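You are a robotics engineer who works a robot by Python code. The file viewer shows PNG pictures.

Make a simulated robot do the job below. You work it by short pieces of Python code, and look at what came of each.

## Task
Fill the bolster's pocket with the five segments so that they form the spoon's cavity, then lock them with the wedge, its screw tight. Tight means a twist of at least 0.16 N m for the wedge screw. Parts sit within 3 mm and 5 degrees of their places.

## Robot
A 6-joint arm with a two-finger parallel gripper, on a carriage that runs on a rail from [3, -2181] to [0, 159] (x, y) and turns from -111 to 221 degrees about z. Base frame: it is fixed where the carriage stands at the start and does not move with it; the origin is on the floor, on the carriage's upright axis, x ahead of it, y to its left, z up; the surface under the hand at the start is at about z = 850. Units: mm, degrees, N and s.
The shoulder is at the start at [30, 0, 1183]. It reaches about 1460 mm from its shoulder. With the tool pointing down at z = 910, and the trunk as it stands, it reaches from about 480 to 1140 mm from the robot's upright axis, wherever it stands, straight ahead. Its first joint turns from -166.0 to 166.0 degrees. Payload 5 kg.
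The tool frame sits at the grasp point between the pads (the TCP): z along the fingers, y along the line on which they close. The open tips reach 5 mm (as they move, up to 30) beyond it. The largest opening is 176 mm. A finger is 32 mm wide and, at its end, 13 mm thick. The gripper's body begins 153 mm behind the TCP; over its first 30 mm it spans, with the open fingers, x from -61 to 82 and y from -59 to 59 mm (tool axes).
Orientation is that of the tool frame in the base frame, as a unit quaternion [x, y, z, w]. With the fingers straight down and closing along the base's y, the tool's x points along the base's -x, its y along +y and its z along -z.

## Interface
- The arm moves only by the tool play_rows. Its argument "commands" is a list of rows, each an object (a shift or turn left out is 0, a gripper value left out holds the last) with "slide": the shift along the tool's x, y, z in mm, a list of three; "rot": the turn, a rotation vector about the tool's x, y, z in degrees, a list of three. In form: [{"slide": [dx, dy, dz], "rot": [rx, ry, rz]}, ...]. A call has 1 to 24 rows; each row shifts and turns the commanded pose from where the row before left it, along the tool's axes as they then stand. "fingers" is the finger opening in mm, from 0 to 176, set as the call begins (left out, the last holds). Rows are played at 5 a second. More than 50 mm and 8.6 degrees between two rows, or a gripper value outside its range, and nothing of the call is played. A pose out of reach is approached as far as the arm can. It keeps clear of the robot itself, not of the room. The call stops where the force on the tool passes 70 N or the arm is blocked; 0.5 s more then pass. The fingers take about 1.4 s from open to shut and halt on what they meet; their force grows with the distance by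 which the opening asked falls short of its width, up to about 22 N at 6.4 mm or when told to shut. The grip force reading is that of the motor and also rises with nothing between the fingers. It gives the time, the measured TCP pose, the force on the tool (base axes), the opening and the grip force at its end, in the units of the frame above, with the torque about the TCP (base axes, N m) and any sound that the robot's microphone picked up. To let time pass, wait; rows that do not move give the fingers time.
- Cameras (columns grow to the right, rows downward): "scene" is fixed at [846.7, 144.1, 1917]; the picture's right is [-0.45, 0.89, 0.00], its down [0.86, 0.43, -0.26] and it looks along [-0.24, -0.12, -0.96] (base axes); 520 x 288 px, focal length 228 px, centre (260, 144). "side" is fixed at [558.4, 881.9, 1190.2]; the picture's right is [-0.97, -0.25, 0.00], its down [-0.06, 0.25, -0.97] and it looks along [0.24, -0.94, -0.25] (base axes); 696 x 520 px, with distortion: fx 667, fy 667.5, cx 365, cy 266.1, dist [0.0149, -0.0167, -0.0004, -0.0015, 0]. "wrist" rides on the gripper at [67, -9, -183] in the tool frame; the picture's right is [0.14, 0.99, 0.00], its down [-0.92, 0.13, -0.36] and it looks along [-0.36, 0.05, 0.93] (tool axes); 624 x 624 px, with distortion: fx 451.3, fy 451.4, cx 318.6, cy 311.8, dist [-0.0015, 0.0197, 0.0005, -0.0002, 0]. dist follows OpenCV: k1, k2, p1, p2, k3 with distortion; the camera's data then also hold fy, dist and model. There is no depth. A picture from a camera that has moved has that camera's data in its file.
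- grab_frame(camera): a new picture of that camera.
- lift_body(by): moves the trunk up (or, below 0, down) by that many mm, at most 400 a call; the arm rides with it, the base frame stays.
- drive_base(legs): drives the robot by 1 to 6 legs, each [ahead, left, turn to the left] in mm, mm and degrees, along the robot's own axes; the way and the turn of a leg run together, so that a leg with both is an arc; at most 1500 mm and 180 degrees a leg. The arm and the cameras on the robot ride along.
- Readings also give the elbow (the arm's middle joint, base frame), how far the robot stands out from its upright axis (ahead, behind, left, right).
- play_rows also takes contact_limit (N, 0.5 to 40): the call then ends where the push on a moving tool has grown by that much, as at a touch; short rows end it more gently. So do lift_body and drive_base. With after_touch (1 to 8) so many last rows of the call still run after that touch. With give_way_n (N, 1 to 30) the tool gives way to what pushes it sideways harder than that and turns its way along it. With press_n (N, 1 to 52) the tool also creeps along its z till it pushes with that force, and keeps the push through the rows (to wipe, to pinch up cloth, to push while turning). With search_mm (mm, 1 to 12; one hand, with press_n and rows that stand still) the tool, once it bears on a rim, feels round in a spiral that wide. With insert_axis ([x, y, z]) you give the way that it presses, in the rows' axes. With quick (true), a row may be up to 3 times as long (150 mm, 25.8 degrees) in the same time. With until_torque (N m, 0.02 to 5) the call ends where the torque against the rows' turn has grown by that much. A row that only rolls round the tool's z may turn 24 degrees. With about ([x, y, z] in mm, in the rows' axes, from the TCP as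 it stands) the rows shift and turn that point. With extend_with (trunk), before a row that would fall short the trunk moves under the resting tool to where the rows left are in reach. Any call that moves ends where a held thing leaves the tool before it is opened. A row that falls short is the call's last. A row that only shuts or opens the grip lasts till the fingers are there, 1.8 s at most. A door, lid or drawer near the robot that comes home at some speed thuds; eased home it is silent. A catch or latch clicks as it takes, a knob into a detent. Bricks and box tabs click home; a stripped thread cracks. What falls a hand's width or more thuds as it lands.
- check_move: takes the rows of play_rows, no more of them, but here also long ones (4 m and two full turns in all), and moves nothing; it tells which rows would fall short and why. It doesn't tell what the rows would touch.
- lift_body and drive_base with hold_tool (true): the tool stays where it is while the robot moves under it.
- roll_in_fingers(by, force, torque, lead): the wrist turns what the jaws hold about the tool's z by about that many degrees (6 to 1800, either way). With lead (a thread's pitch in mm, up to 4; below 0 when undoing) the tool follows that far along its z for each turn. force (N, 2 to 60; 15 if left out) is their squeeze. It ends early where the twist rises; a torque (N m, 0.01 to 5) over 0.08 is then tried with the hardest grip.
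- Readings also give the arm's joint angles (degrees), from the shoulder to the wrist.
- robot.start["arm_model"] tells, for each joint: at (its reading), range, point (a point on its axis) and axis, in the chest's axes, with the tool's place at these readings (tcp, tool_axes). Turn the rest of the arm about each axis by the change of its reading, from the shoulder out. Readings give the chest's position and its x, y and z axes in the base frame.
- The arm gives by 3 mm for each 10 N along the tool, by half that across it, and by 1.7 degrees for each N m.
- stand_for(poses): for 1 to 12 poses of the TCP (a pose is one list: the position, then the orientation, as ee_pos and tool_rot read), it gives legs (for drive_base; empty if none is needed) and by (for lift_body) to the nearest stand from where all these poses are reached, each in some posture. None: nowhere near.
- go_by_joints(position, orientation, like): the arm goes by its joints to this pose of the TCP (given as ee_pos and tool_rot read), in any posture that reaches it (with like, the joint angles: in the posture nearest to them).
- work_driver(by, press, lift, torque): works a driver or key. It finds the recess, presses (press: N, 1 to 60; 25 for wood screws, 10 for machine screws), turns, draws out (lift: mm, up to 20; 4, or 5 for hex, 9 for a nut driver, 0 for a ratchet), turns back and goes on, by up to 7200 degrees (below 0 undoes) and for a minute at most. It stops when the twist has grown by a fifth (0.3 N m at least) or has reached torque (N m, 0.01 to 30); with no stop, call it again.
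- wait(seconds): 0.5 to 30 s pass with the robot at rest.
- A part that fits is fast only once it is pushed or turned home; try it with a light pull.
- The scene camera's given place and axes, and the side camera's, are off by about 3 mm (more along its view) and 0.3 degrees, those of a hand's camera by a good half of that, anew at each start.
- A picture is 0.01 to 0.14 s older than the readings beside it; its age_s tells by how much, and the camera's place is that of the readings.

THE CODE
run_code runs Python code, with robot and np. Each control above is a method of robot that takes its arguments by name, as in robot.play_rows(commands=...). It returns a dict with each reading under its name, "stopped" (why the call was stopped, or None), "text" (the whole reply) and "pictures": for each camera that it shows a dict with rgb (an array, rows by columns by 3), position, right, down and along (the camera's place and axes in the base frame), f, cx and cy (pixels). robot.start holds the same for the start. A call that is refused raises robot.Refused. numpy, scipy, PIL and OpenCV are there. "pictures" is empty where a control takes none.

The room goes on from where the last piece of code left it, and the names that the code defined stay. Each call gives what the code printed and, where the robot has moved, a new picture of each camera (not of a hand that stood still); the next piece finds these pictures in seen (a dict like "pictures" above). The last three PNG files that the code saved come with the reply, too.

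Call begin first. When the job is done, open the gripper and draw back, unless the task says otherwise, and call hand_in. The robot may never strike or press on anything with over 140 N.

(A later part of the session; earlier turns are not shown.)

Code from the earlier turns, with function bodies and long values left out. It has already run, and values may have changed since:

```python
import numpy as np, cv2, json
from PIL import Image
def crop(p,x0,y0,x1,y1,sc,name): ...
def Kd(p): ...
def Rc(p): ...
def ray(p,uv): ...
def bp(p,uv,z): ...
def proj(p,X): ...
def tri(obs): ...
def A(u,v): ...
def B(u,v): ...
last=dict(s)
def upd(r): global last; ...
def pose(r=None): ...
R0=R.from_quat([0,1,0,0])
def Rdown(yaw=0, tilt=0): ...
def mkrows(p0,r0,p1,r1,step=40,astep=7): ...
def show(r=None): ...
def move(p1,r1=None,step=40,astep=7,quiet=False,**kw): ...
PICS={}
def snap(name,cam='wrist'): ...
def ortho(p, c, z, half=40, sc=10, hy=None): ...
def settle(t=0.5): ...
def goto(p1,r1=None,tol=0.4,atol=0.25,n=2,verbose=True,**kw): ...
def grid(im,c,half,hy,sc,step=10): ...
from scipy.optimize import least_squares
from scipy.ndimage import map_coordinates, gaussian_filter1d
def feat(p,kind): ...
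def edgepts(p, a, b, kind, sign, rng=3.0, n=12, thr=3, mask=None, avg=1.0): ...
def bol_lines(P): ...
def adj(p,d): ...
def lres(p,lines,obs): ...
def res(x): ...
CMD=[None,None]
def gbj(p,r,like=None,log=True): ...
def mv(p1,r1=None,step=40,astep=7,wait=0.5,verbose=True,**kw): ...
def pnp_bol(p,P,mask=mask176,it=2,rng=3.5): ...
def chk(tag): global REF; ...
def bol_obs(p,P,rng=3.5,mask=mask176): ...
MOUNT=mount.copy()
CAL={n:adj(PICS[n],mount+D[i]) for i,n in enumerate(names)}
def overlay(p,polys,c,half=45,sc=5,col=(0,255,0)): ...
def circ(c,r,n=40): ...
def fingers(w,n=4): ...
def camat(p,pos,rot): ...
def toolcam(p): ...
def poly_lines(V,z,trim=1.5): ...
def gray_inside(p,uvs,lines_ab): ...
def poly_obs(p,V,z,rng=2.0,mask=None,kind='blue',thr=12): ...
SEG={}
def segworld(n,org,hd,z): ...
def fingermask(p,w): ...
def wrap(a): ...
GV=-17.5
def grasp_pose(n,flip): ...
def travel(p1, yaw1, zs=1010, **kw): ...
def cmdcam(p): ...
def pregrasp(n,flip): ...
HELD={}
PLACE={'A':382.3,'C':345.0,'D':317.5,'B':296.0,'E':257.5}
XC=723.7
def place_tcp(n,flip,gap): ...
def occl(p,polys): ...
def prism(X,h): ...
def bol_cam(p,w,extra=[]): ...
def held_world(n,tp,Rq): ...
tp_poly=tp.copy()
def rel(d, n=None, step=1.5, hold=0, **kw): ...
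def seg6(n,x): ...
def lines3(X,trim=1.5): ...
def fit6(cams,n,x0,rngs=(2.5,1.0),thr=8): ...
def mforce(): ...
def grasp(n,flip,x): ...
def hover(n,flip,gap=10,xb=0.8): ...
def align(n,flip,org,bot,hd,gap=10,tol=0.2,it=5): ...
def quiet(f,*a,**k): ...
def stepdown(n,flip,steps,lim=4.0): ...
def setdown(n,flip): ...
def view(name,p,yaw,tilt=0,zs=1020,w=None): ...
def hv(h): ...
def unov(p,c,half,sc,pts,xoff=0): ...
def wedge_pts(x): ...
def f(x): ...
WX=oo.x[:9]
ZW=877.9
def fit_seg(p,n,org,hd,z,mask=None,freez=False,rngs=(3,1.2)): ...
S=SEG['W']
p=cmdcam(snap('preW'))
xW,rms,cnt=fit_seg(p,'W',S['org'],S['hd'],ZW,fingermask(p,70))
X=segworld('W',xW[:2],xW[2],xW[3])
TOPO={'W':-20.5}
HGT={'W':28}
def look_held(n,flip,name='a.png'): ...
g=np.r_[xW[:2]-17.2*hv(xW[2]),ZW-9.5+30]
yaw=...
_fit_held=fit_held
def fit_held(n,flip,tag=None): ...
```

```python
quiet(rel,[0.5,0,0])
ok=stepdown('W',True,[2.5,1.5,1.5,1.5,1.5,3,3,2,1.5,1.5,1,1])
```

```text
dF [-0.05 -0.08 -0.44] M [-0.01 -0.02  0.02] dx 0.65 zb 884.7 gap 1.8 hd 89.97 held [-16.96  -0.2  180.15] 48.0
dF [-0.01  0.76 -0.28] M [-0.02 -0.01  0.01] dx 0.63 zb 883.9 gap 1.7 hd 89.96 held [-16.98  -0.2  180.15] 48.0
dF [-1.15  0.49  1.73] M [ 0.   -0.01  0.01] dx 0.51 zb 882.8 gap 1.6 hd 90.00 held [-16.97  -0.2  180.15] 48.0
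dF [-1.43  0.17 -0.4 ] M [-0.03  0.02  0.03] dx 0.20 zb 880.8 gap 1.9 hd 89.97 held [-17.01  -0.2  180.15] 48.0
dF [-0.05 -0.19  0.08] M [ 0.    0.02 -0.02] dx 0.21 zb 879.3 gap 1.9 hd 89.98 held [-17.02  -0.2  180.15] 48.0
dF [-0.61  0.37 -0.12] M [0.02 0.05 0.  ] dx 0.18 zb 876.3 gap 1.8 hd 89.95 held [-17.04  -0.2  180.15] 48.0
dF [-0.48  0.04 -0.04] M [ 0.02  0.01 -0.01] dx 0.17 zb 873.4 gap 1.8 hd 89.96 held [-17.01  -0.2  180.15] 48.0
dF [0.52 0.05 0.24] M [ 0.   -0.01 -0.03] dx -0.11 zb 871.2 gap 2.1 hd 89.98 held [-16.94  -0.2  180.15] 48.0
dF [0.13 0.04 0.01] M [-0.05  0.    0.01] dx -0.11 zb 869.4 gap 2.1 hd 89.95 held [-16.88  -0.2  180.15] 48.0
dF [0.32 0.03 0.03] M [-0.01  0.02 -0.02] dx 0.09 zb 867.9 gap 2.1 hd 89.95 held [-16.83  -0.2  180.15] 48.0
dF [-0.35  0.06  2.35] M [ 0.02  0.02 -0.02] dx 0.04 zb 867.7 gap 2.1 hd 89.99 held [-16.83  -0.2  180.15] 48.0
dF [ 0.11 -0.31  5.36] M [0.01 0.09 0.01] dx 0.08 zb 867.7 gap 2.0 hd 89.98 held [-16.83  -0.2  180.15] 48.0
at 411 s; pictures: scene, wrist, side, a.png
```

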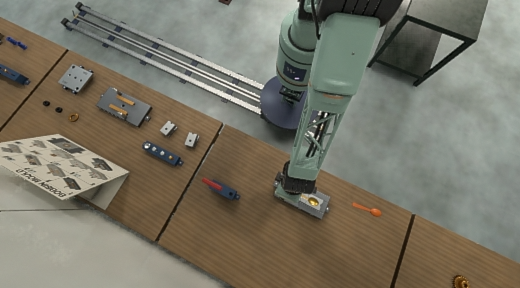

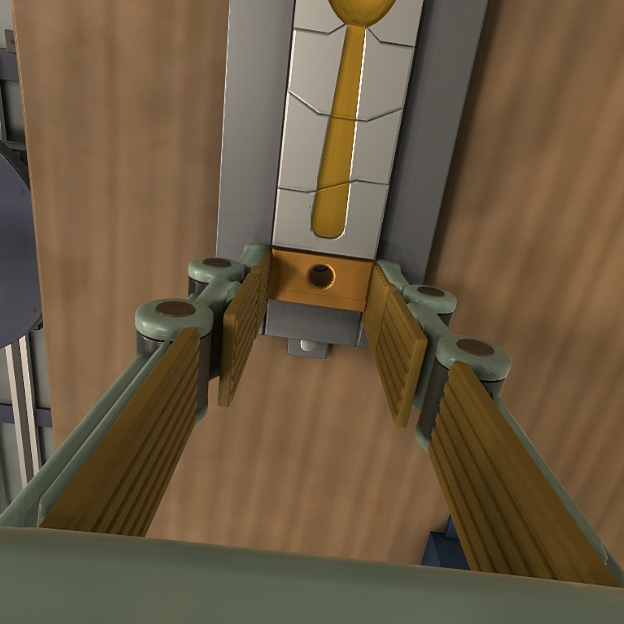

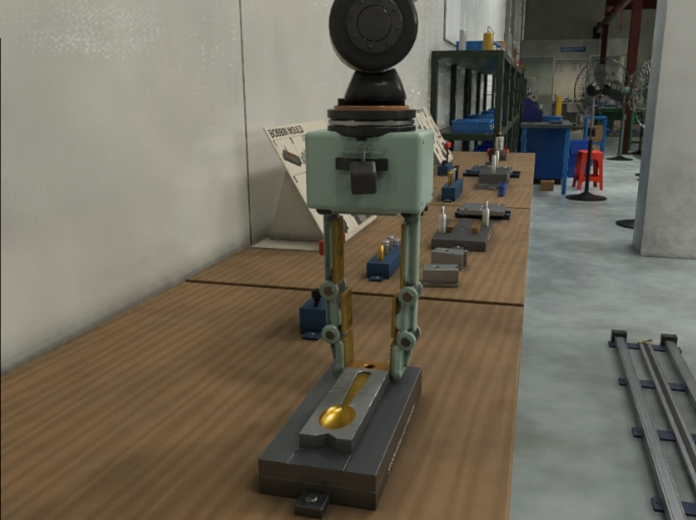

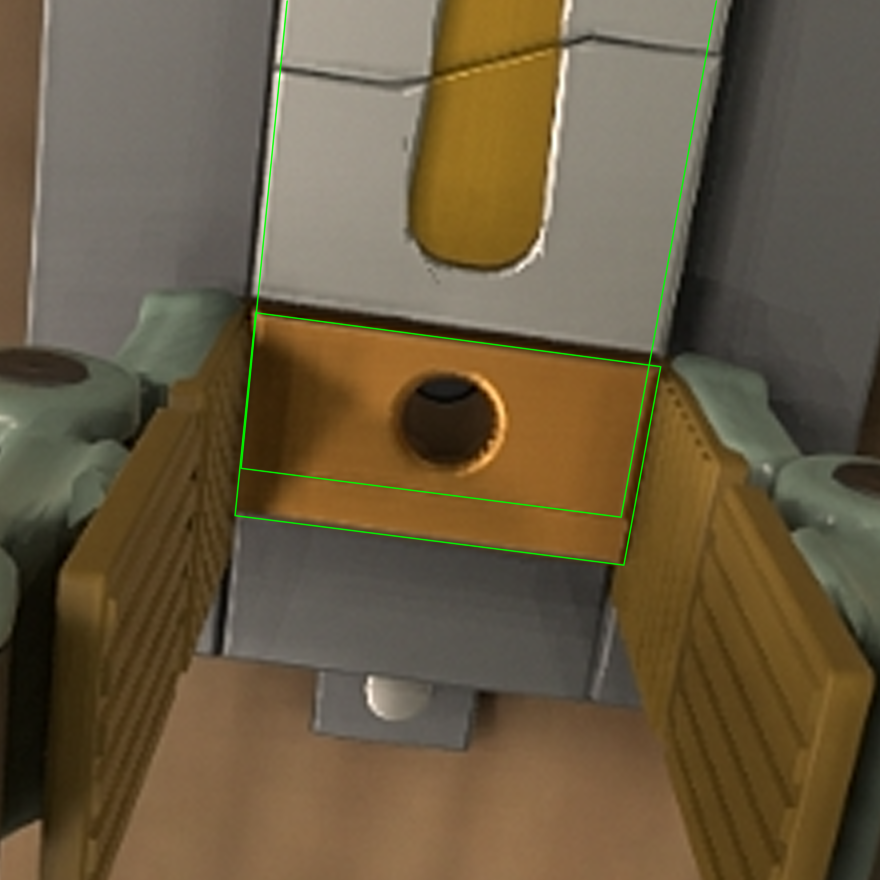

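```python
rel([0,0,1.5]); rel([0,1.0,0],hold=2); print(mforce()); r=look_held('W',True,'b.png')
fingers(62,4);show()
rel([0,0,40],step=10)
travel([790.7,228.6,935],0,zs=965,fingers=100)
PLACE['W']=229
p=snap('row3');q,_,_=bol_cam(p,100,[prism(segworld('W',[XC,229],90,896),12)]); CAL['row3']=q;print(q['position'])
Image.fromarray(np.hstack([grid(ortho(q,(723.7,222),z,30,12,25),(723.7,222),30,25,12) for z in (895.7,868)])).save('a.png')
```

```text
t 411.7 pos [724.5 213.  917.2] rpy [ -0.08   0.08 -90.16] F [-0.5, 0.7, 0.0] M [0.06, 0.07, 0.01] open 48.0 gf 21.4 stop None 
t 413.1 pos [725.4 212.8 917. ] rpy [ -0.08   0.08 -90.08] F [-2.4, 0.0, -2.3] M [0.02, 0.1, 0.04] open 48.0 gf 21.6 stop None 
(array([-2.47,  0.52, -2.63]), array([0.02, 0.13, 0.01]))
held [-16.83  -1.07 180.27 -20.5 ] 0.46 [11, 20, 2, 22]
bol fit [17, 0, 20, 13, 0, 0, 0, 0, 0] 0.52 tcp [724.15 212.19 916.57] rpy [ -0.08  -0.09 -90.09]
org [723.95 228.98 896.04] gap 1.52 bottom centre dx 0.19 bottom z 868.1 hd 90.06
t 414.8 pos [724.4 213.7 917.3] rpy [  0.     0.   -90.08] F [-0.2, 0.6, -0.2] M [-0.01, 0.01, 0.02] open 61.8 gf 0.1 stop None 
t 416.1 pos [726.1 213.3 955.2] rpy [  0.08  -0.08 -90.08] F [-0.3, 0.9, 0.1] M [0.02, 0.05, 0.02] open 61.8 gf 0.0 stop None 
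t 421.7 pos [791.  227.9 935.4] rpy [0.11 0.34 0.  ] F [-0.3, -0.5, 0.1] M [-0.01, 0.01, -0.01] open 99.8 gf 0.1 stop None 
bol fit [27, 0, 35, 32, 0, 0, 0, 0, 0] 0.46 tcp [790.16 228.16 935.61] rpy [ 0.09  0.19 -0.01]
[ 723.81  217.98 1120.43]
at 422 s; pictures: scene, wrist, side, b.png, a.png
```

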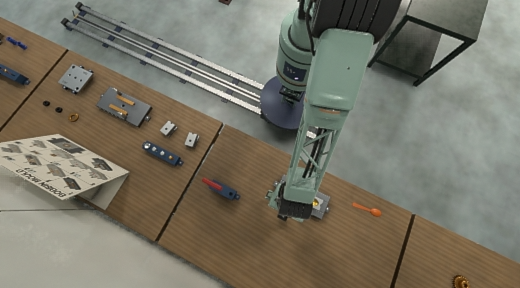

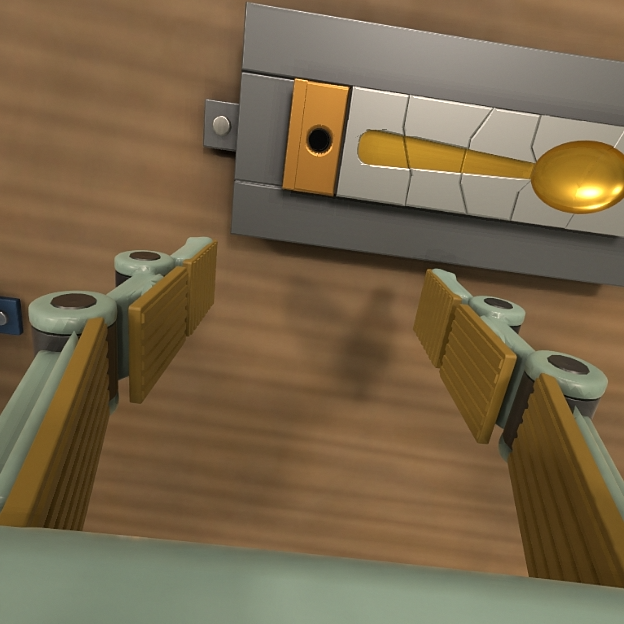

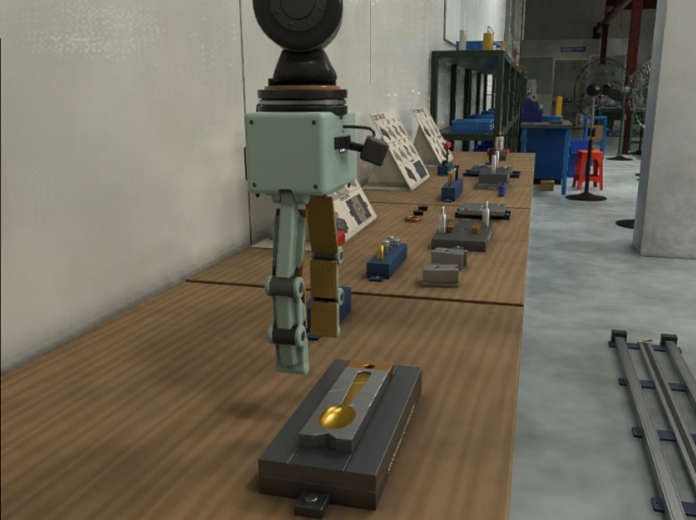

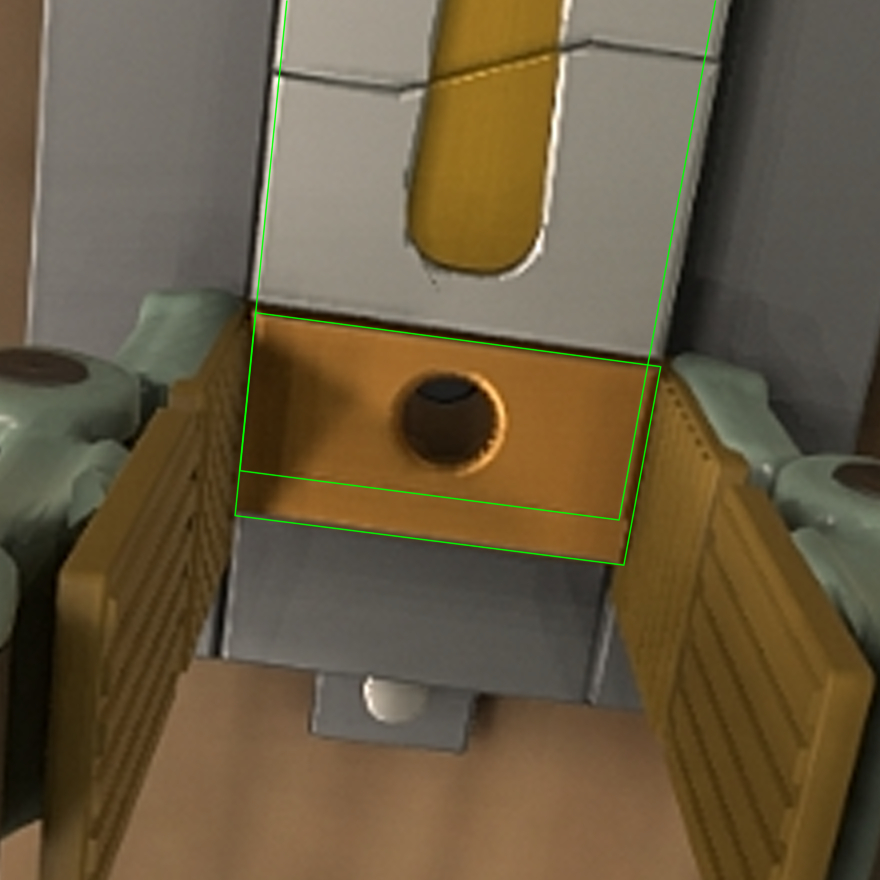

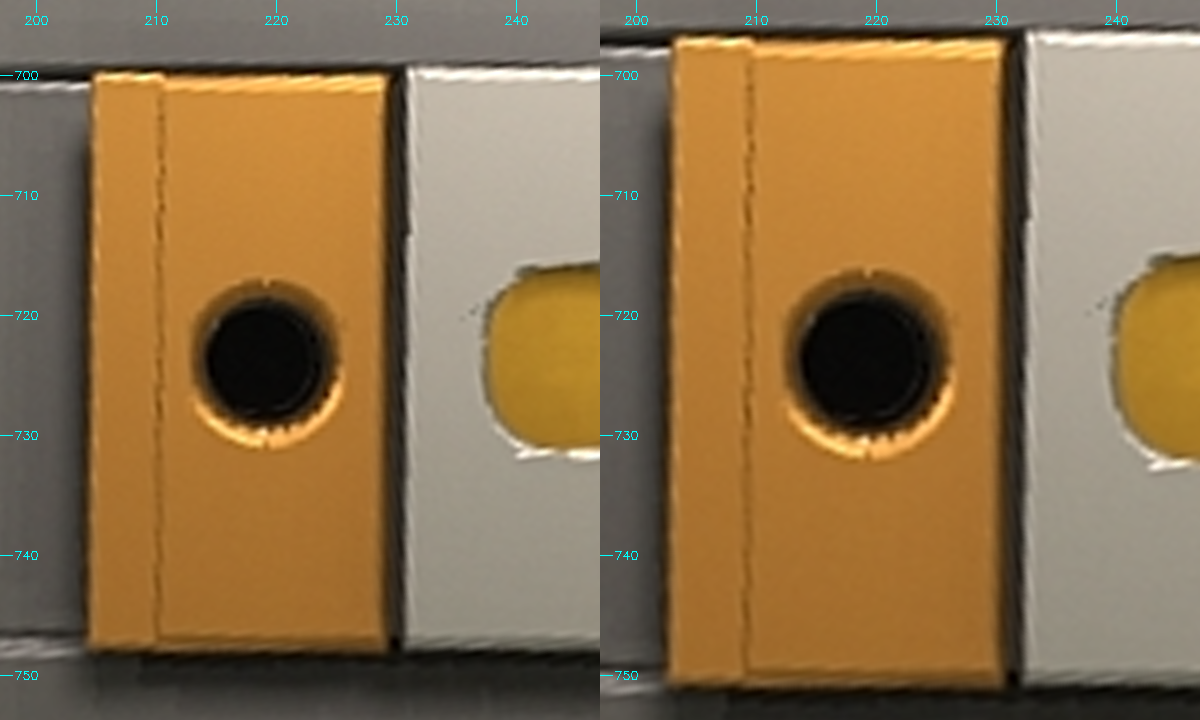

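```python
view('s1',[864,55,965],-90,zs=990,w=176)
view('s2',[790,-30,1010],0,zs=1030)
view('s3',[925,-20,1010],0,zs=1010)
view('s4',[740,-60,1000],0,tilt=-20,zs=1020)
Image.fromarray(np.vstack([np.hstack([CAL[v]['rgb'] for v in ('s1','s2')]),np.hstack([CAL[v]['rgb'] for v in ('s3','s4')])])).save('a.png')
```

```text
t 428.6 pos [863.8  55.2 965.1] rpy [ -0.49   0.16 -90.  ] F [0.1, 0.6, -0.3] M [-0.02, -0.02, -0.01] open 175.5 gf 0.1 stop None 
t 434.3 pos [ 788.9  -30.8 1009.6] rpy [ 0.23 -0.23 -0.  ] F [0.6, 0.1, -1.1] M [-0.02, -0.03, 0.02] open 175.5 gf 0.1 stop None 
t 436.8 pos [ 925.6  -19.8 1010.3] rpy [0.   0.11 0.23] F [0.1, 0.1, 0.8] M [-0.01, 0.01, 0.01] open 175.5 gf 0.0 stop None 
t 440.5 pos [ 740.1  -60.  1020.7] rpy [0.   0.23 0.11] F [-0.4, 0.5, -0.2] M [-0.02, 0.0, 0.01] open 175.5 gf 0.0 stop None 
t 443.1 pos [ 739.8  -59.9 1000.7] rpy [  0.1  -19.81   0.1 ] F [-0.4, 0.4, -0.4] M [0.01, 0.02, 0.04] open 175.5 gf 0.2 stop None
at 443 s; pictures: scene, wrist, side, a.png
```

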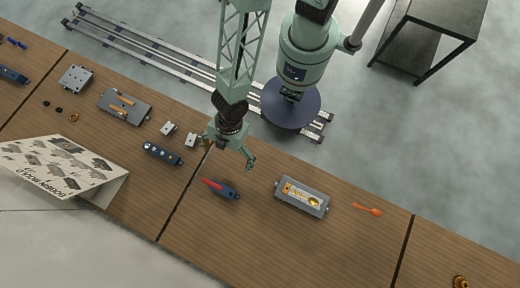

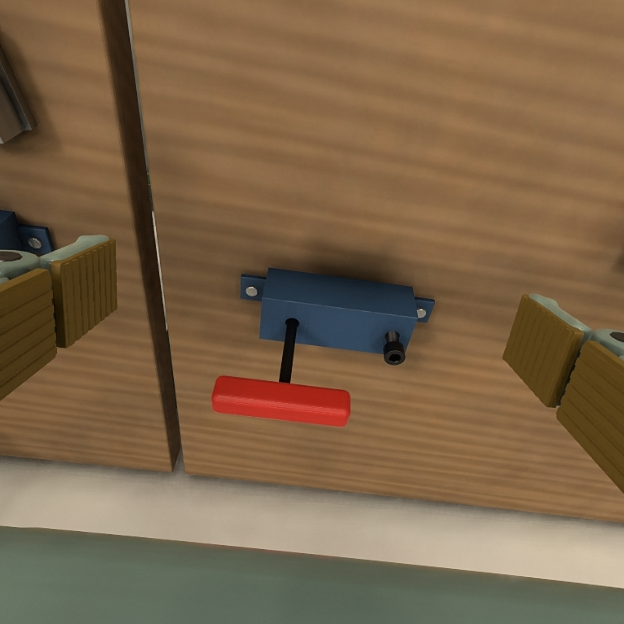

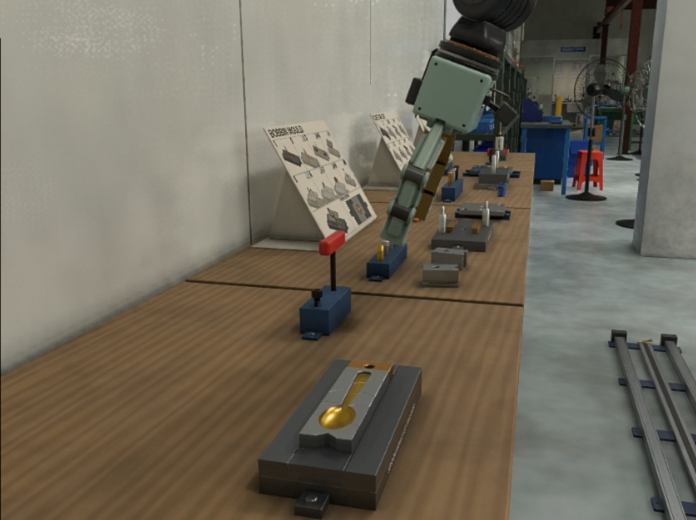

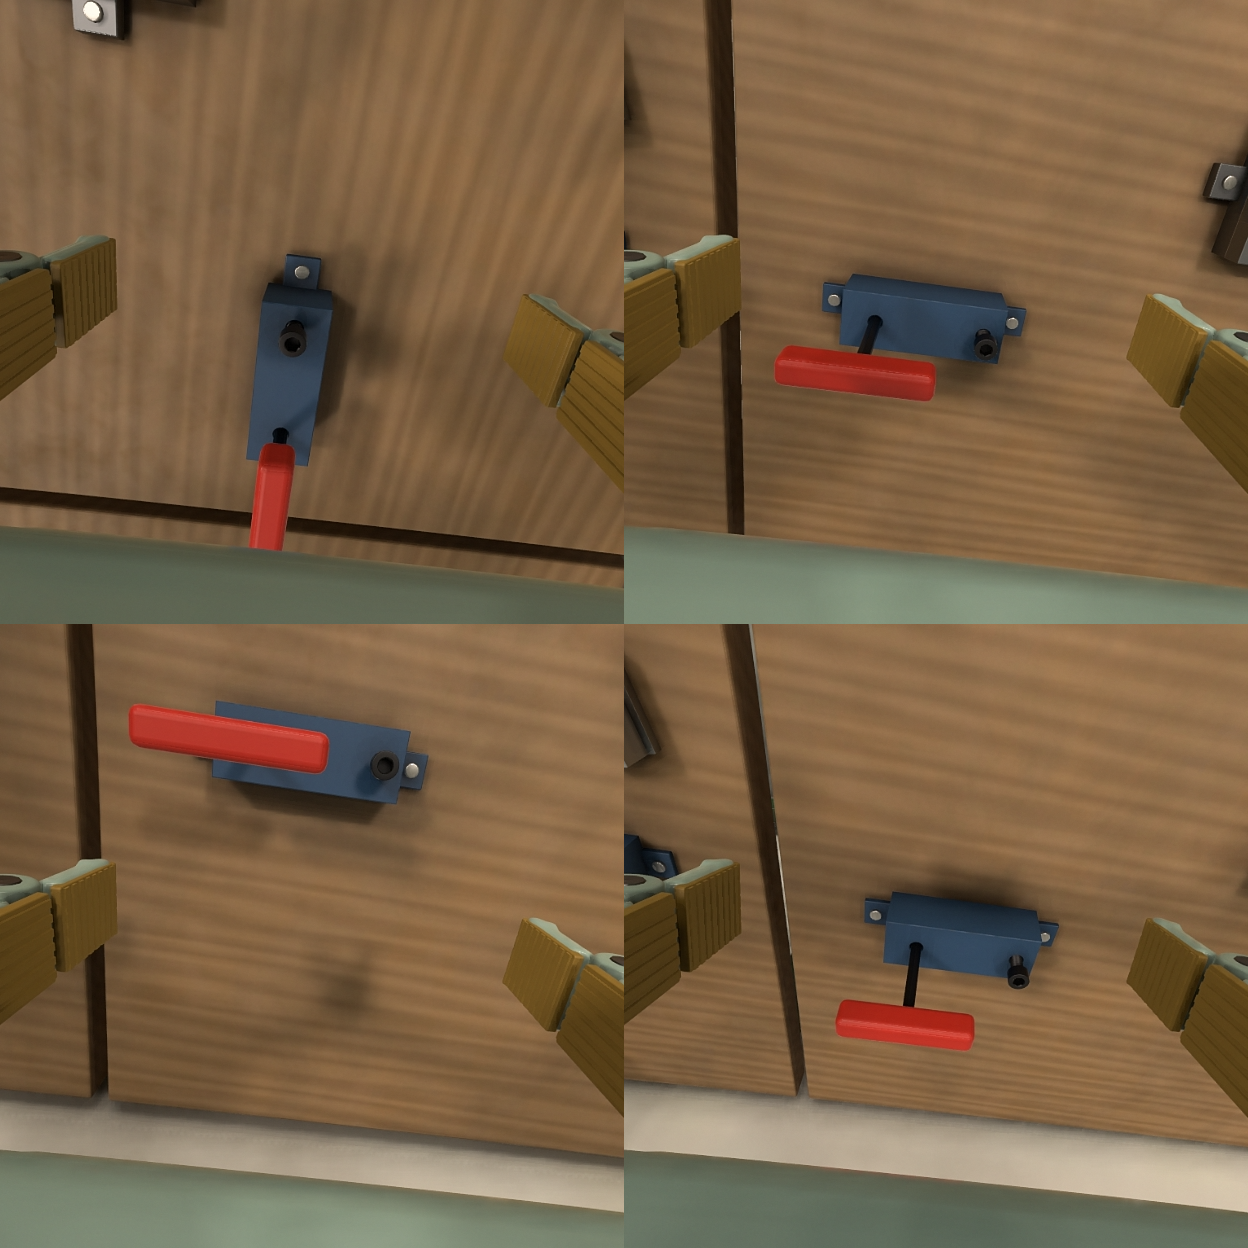

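```python
CAL['preW']=cmdcam.__call__ if False else None
CAL['preW']=adj(PICS['preW'],MOUNT);CAL['preB']=adj(PICS['preB'],MOUNT);CAL['preA']=adj(PICS['preA'],MOUNT)
def bright(p,g=0.55):
    q=dict(p);q['rgb']=(255*(p['rgb']/255.)**g).astype(np.uint8);return q
SC=np.array([853,4,905.])
vs=['s1','s2','s3','s4','w3','preW','preB','topW']
ims=[overlay(bright(CAL[v]),[],SC,32,7) for v in vs]
Image.fromarray(np.vstack([np.hstack(ims[:4]),np.hstack(ims[4:])])).save('a.png')
```

```text
at 443 s; pictures: a.png
```

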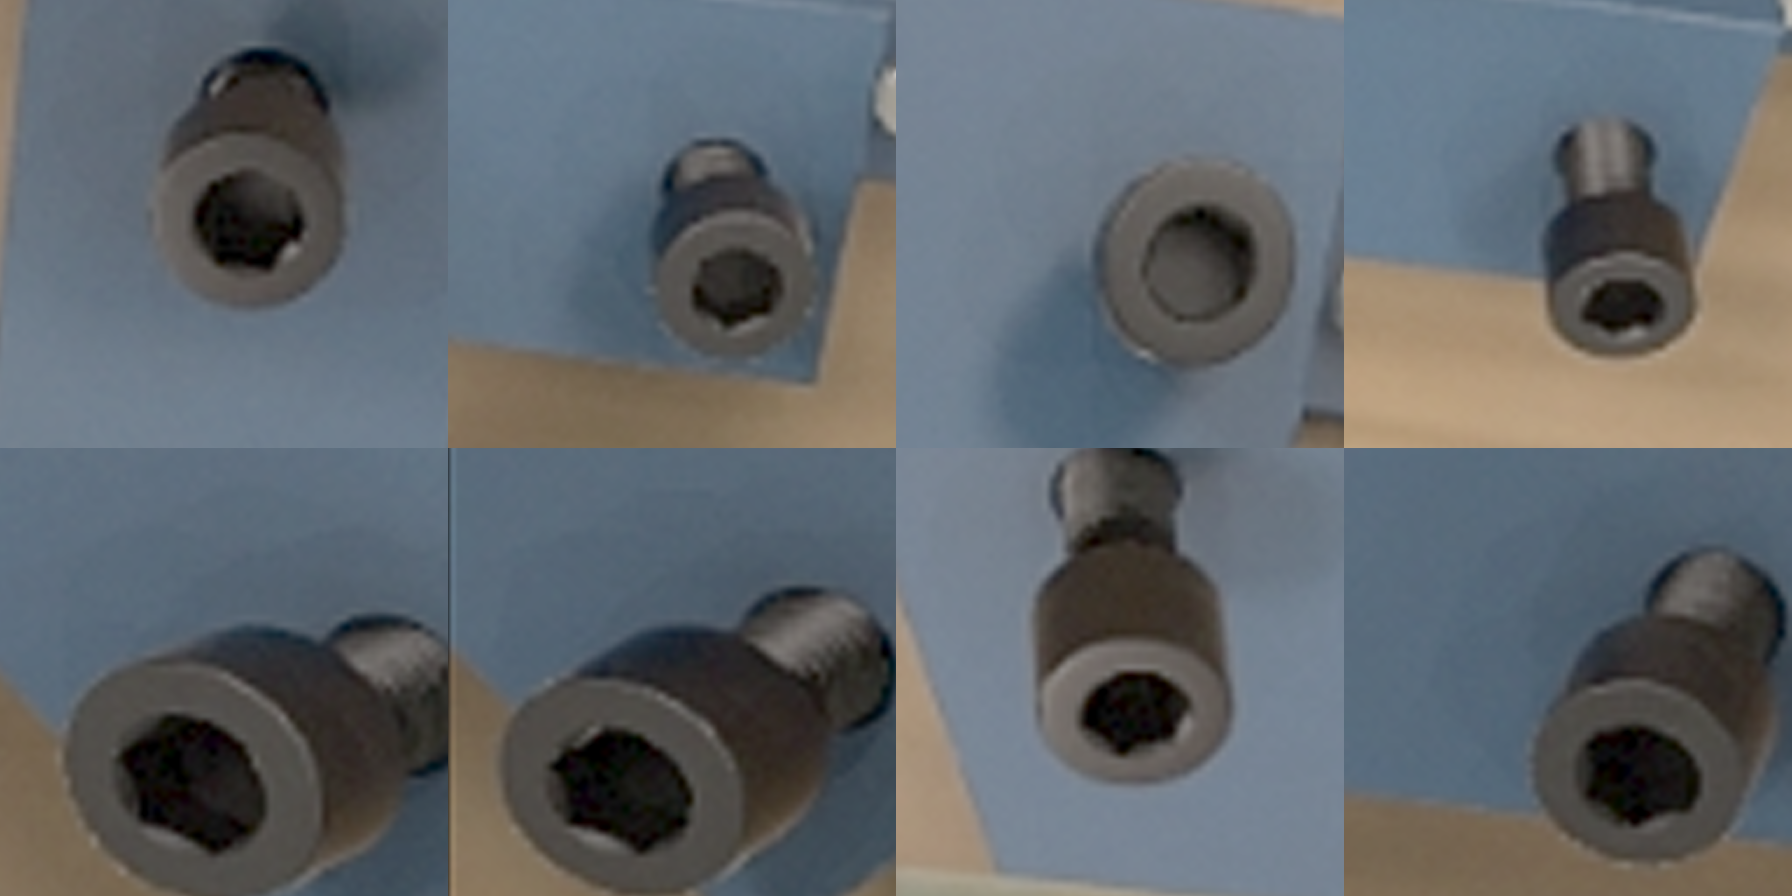

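```python
cs=[(250,219),(735,284),(1198,261),(1620,304),(192,783),(623,789),(1135,712),(1640,771)]
obs=[]
for i,(v,c) in enumerate(zip(vs,cs)):
    obs.append((CAL[v],unov(CAL[v],SC,32,7,[(c[0]-448*(i%4),c[1]-448*(i//4))])[0]))
HT,e=tri(obs);print(HT,e)
hs={0:(265,105),1:(715,185),3:(1605,157),4:(400,693),5:(818,660),6:(1116,490),7:(1715,615)}
HH,e=tri([(CAL[vs[i]],unov(CAL[vs[i]],SC,32,7,[(c[0]-448*(i%4),c[1]-448*(i//4))])[0]) for i,c in hs.items()]);print(HH,e)
ims=[overlay(bright(CAL[v]),[circ(HT,8),circ(HT-[0,0,10],8),circ(HH,5),circ(HT,4.6,6)],SC,32,7) for v in vs]
Image.fromarray(np.vstack([np.hstack(ims[:4]),np.hstack(ims[4:])])).save('a.png')
KC=np.array([853,-75,945.])
ims=[overlay(bright(CAL[v],0.7),[],KC,120,3) for v in ('s2','s3','s4')]
Image.fromarray(np.hstack(ims)).save('b.png')
```

```text
[854.69   9.16 913.25] [array([-0. ,  0.1]), array([0.1, 0.8]), array([-0.2, -0.1]), array([ 0.9, -0.2]), array([0.2, 0.8]), array([2. , 0.8]), array([ 0.4, -0.7]), array([-3.8, -0.6])]
[854.7    9.22 889.66] [array([-0.1,  0.2]), array([0.1, 1. ]), array([ 0.7, -0.8]), array([-0.7,  1.3]), array([2. , 0.9]), array([ 0.4, -0.2]), array([-3. , -1.1])]
at 443 s; pictures: a.png
```

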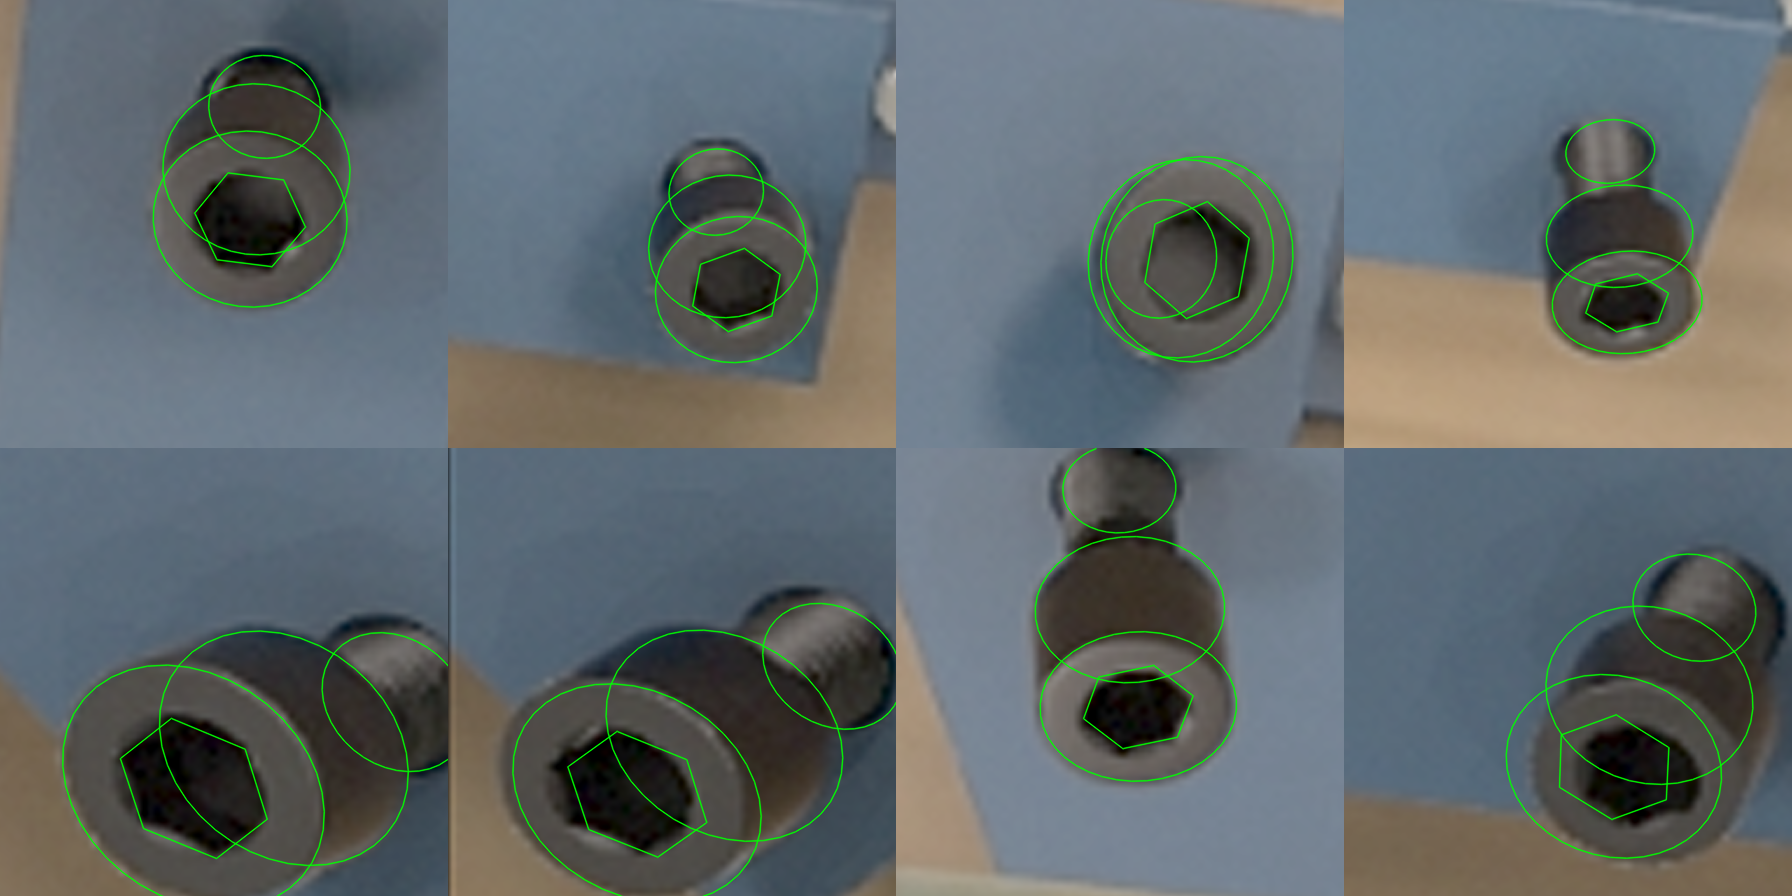

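```python
Image.fromarray(np.hstack(ims)).save('key1.png')
mv([740,-40,1030],Rdown(0),verbose=False)
travel([770,290,925],0,zs=1030,fingers=16)
p=snap('f16');q,tp,Rq=bol_cam(p,16)
rel([0,0,-18],step=1,contact_limit=3);print(mforce())
rel([0,0,-1],hold=2);print(mforce())
p=snap('f16t');q,tp,Rq=bol_cam(p,16)
rel([0,0,40],step=10)
```

```text
t 449.6 pos [769.5 290.8 925.4] rpy [ 0.11  0.   -0.11] F [0.7, -1.2, -0.3] M [0.01, 0.04, -0.01] open 15.6 gf 0.1 stop None 
bol fit [40, 32, 20, 33, 5, 0, 0, 0, 0] 0.71 tcp [769.04 289.97 925.36] rpy [ 0.25  0.17 -0.13]
t 453.1 pos [769.4 288.7 911.2] rpy [ 0.11  0.   -0.11] F [-0.1, 0.0, 0.3] M [-0.01, 0.04, 0.02] open 15.6 gf 0.1 stop stopped in row 15: the force on the tool changed by as much as was asked; the commanded pose now lies on the row's line, as far along as the tool got 
(array([ 0.26, -0.37,  0.38]), array([ 0.  , -0.01, -0.02]))
t 454.3 pos [769.5 289.  912.6] rpy [ 0.11  0.   -0.11] F [-0.1, 0.6, 1.9] M [-0.01, 0.02, 0.0] open 15.2 gf 0.1 stop None 
(array([0.05, 0.31, 2.31]), array([-0.03,  0.  , -0.01]))
bol fit [40, 28, 19, 33, 5, 0, 0, 0, 0] 0.71 tcp [769.48 288.87 912.01] rpy [ 0.15  0.08 -0.13]
t 456.3 pos [768.6 290.2 953.4] rpy [ 0.11 -0.11 -0.11] F [0.5, -1.0, 0.0] M [0.0, 0.01, 0.01] open 15.4 gf 0.1 stop None
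at 456 s; pictures: scene, wrist, side
```

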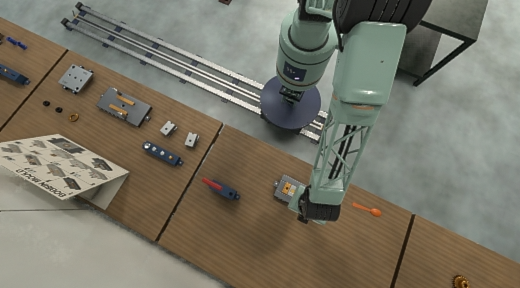

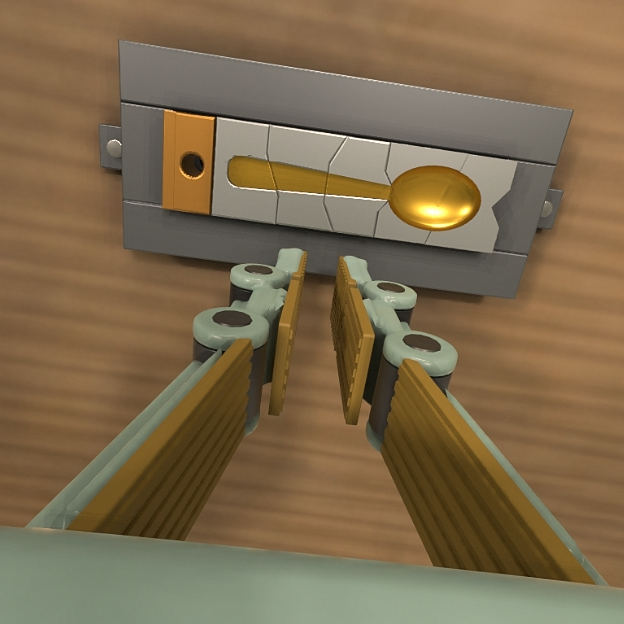

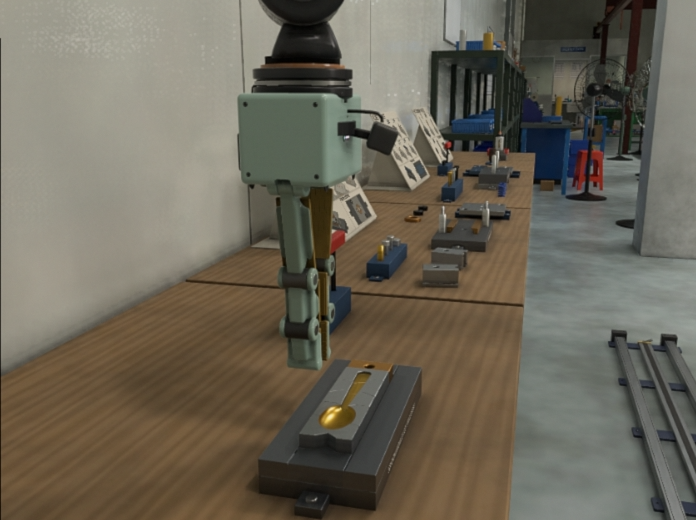

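```python
KC=np.array([853,-75,945.])
ims=[overlay(bright(CAL[v],0.7),[],KC,105,3) for v in ('s2','s3','s4')]
Image.fromarray(np.hstack(ims)).save('b.png')
travel([854.7,9.2,952],-90,zs=1030,fingers=34)
p=cmdcam(snap('preS'))
Image.fromarray(overlay(bright(p),[circ(HT,8),circ(HH,5)],HT,50,8)).save('a.png')
```

```text
t 462.4 pos [854.5   7.7 952.5] rpy [  0.08   0.24 -90.16] F [-0.9, -0.8, 0.0] M [-0.01, 0.01, -0.01] open 33.5 gf 0.1 stop None
at 462 s; pictures: scene, wrist, side, b.png, a.png
```

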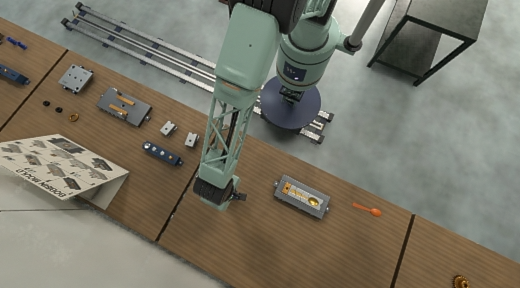

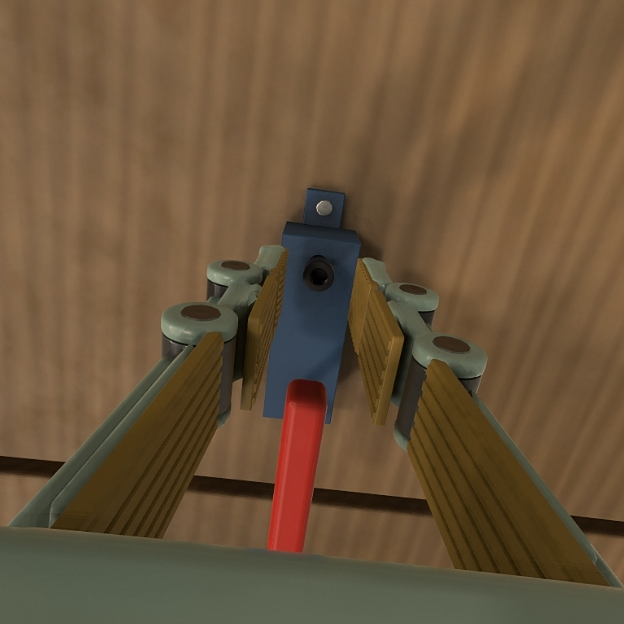

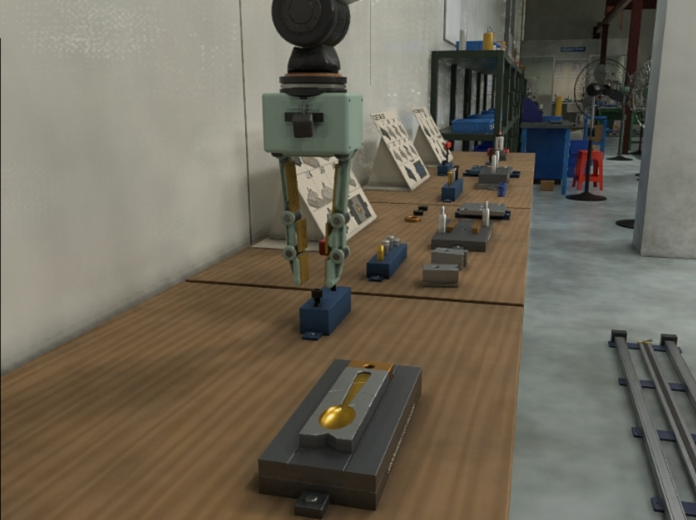

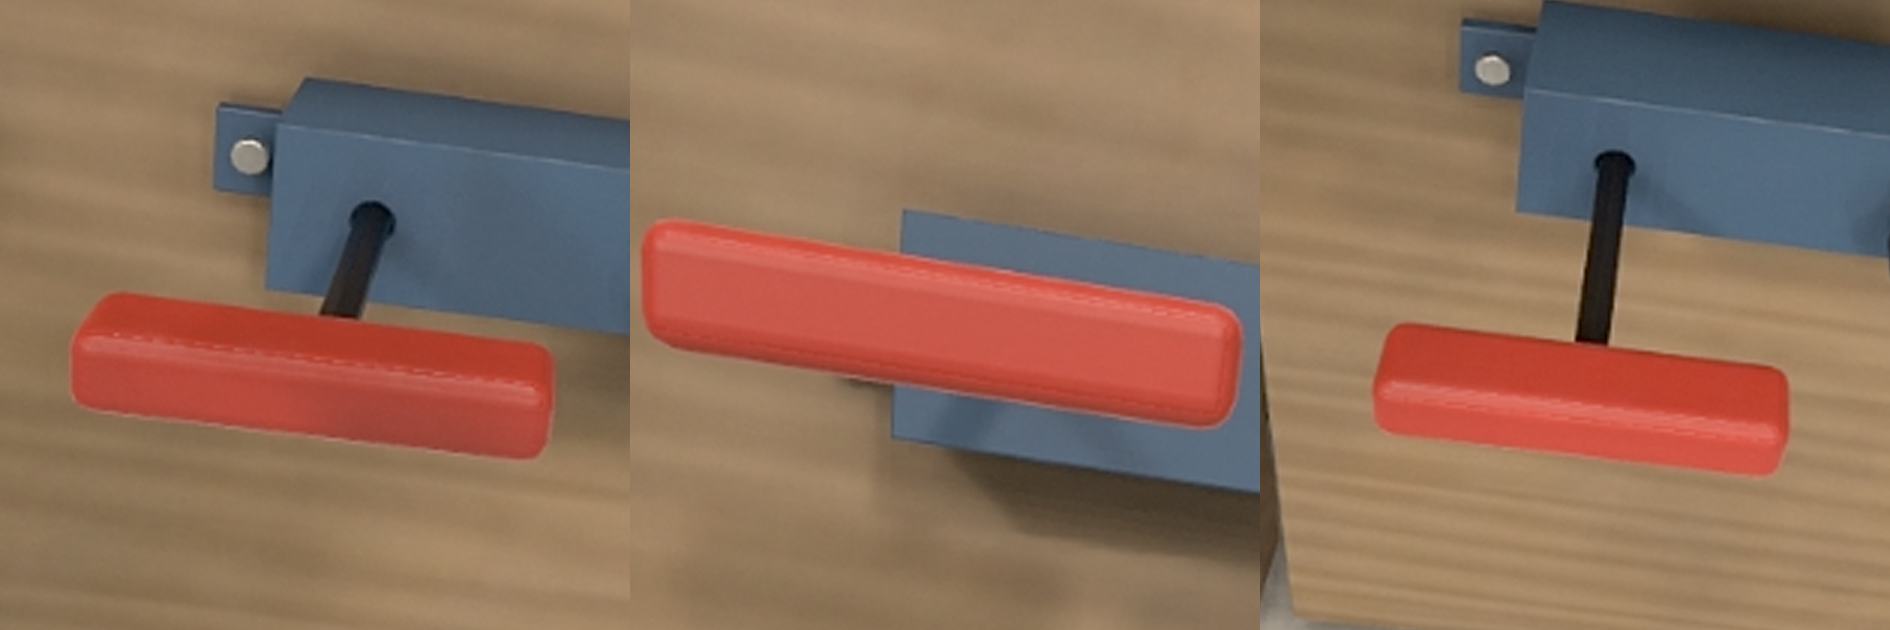

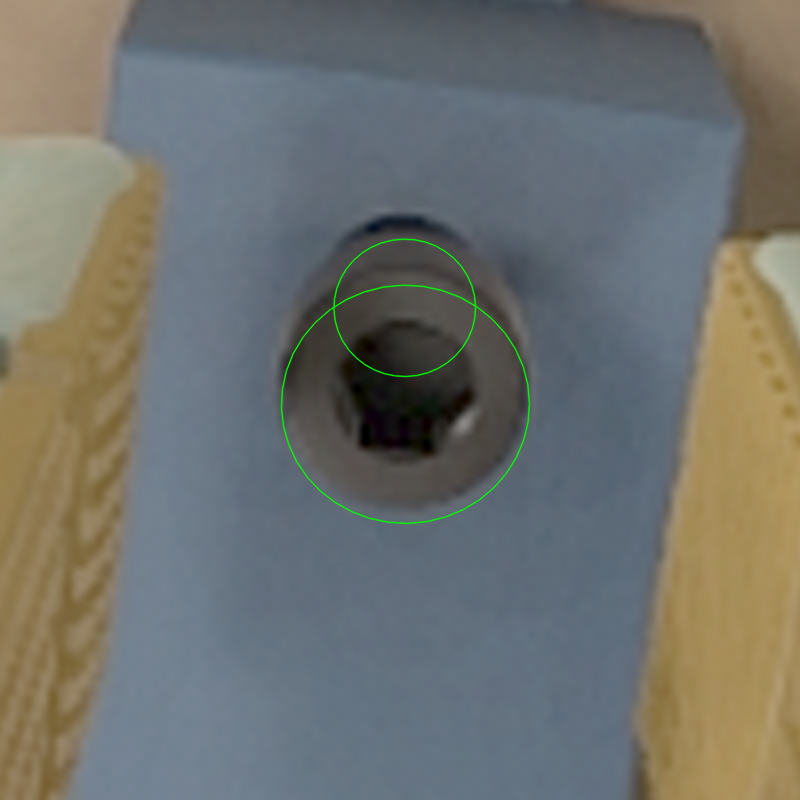

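```python
def fit_circle(c,ctr,r,kind,sign,rng=2.0,arcs=None,thr=3,freer=False):
    # edge points on radial profiles; sign=+1: feature grows outward
    ctr=np.array(ctr,float);F=feat(c,kind)
    for rg in (rng,0.9):
        pts=[];ds=np.arange(-rg-.6,rg+.601,0.1)
        for a in np.arange(0,360,8):
            if arcs and not any(lo<=a<=hi for lo,hi in arcs): continue
            prof=0
            for da in (-3,0,3):
                d=np.r_[hv(a+da),0];uv=proj(c,ctr+(r+ds[:,None])*d);prof=prof+map_coordinates(F,[uv[:,1],uv[:,0]],order=1)/3
            g=sign*gaussian_filter1d(prof,2,order=1)*10;i=6+np.argmax(g[6:-6])
            if g[i]>thr: pts.append(ctr[:2]+(r+ds[i])*hv(a))
        pts=np.array(pts)
        oo=least_squares(lambda x:np.r_[np.linalg.norm(pts-x[:2],axis=1)-x[2],(x[2]-r)*(0.01 if freer else 30)],np.r_[ctr[:2],r],loss='soft_l1',f_scale=0.15)
        ctr[:2]=oo.x[:2]
    return ctr,oo.x[2],len(pts),np.std(oo.fun)
gbj([854.6,10.0,933.7],Rdown(-90));settle();show()
p=snap('preS2');c=camat(p,[0,0,0],Rdown(0))
h=np.array([0,0,-20.5])
Image.fromarray(overlay(bright(c),[circ(h,8),circ(h,4.6)],h,50,8)).save('a.png')
```

```text
t 463.5 pos [854.4  10.3 933.9] rpy [  0.08   0.24 -90.16] F [-0.1, -1.0, -1.1] M [-0.01, -0.01, -0.04] open 33.5 gf 0.1 stop None
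at 464 s; pictures: scene, wrist, side, a.png
```

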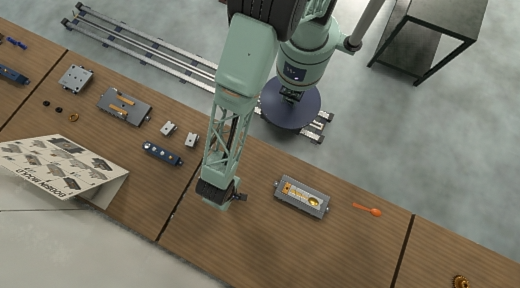

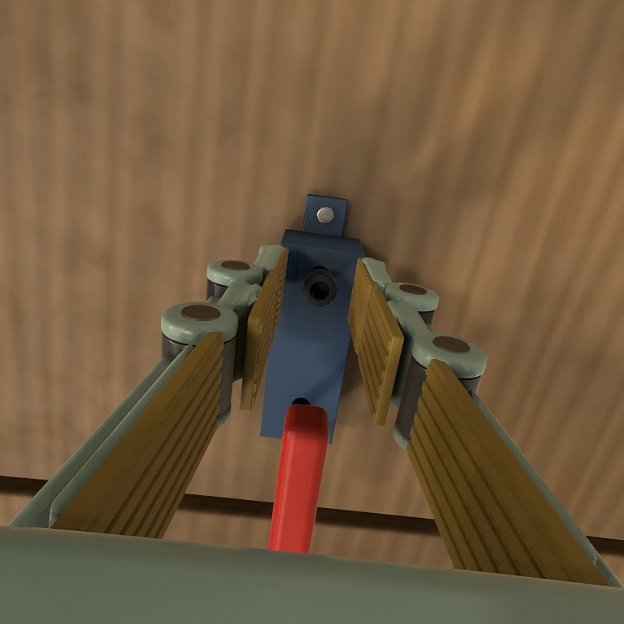

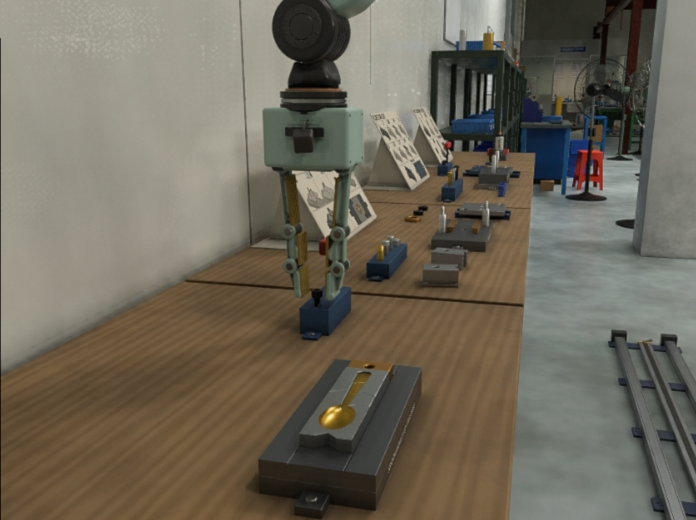

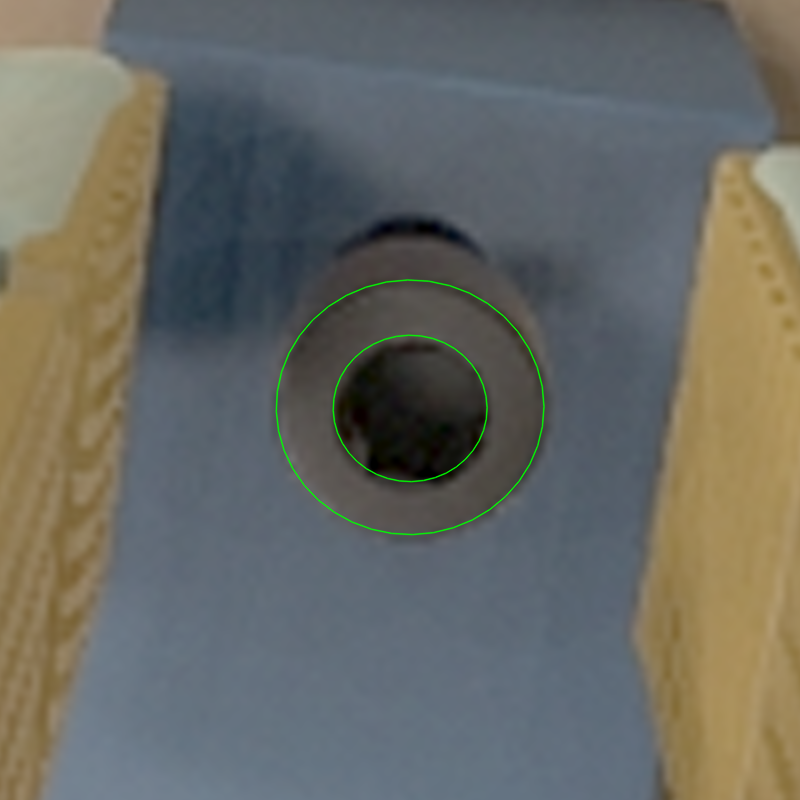

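```python
fingers(20,3);fingers(0,5);show()
rel([0,0,12],step=2,contact_limit=6);print(mforce())
if not last['stopped']: rel([0,0,45],step=5)
settle();show()
p=snap('heldS');c=camat(p,[0,0,0],Rdown(0))
Image.fromarray(overlay(bright(c),[circ(h,8),circ(h,4.6)],h,50,8)).save('a.png')
ps=snap('sideS','side')
t0=pose()[0]
Image.fromarray(overlay(bright(ps),[np.array([t0+[-15,0,-z],t0+[15,0,-z]]) for z in (20.5,30.5,65.5,70.5)],t0-[0,0,45],40,10)).save('b.png')
```

```text
t 465.9 pos [854.4  10.2 933.9] rpy [  0.08   0.24 -90.16] F [0.2, 0.1, 0.7] M [-0.01, 0.04, -0.01] open 16.6 gf 21.4 stop None 
t 467.6 pos [854.2  10.8 947.6] rpy [  0.08   0.24 -90.16] F [-0.5, 0.2, 0.2] M [0.02, -0.03, 0.02] open 16.6 gf 21.4 stop None 
(array([ 0.32, -0.17, -0.15]), array([ 0.  , -0.01,  0.  ]))
t 470.4 pos [854.2   9.8 992. ] rpy [  0.08   0.24 -90.16] F [0.6, 0.1, -0.3] M [0.0, 0.0, 0.01] open 16.6 gf 21.8 stop None 
t 470.9 pos [854.2   9.9 991.9] rpy [  0.08   0.24 -90.16] F [-0.3, -0.7, -0.3] M [0.03, 0.03, -0.02] open 16.6 gf 22.3 stop None
at 471 s; pictures: scene, wrist, side, a.png, b.png
```

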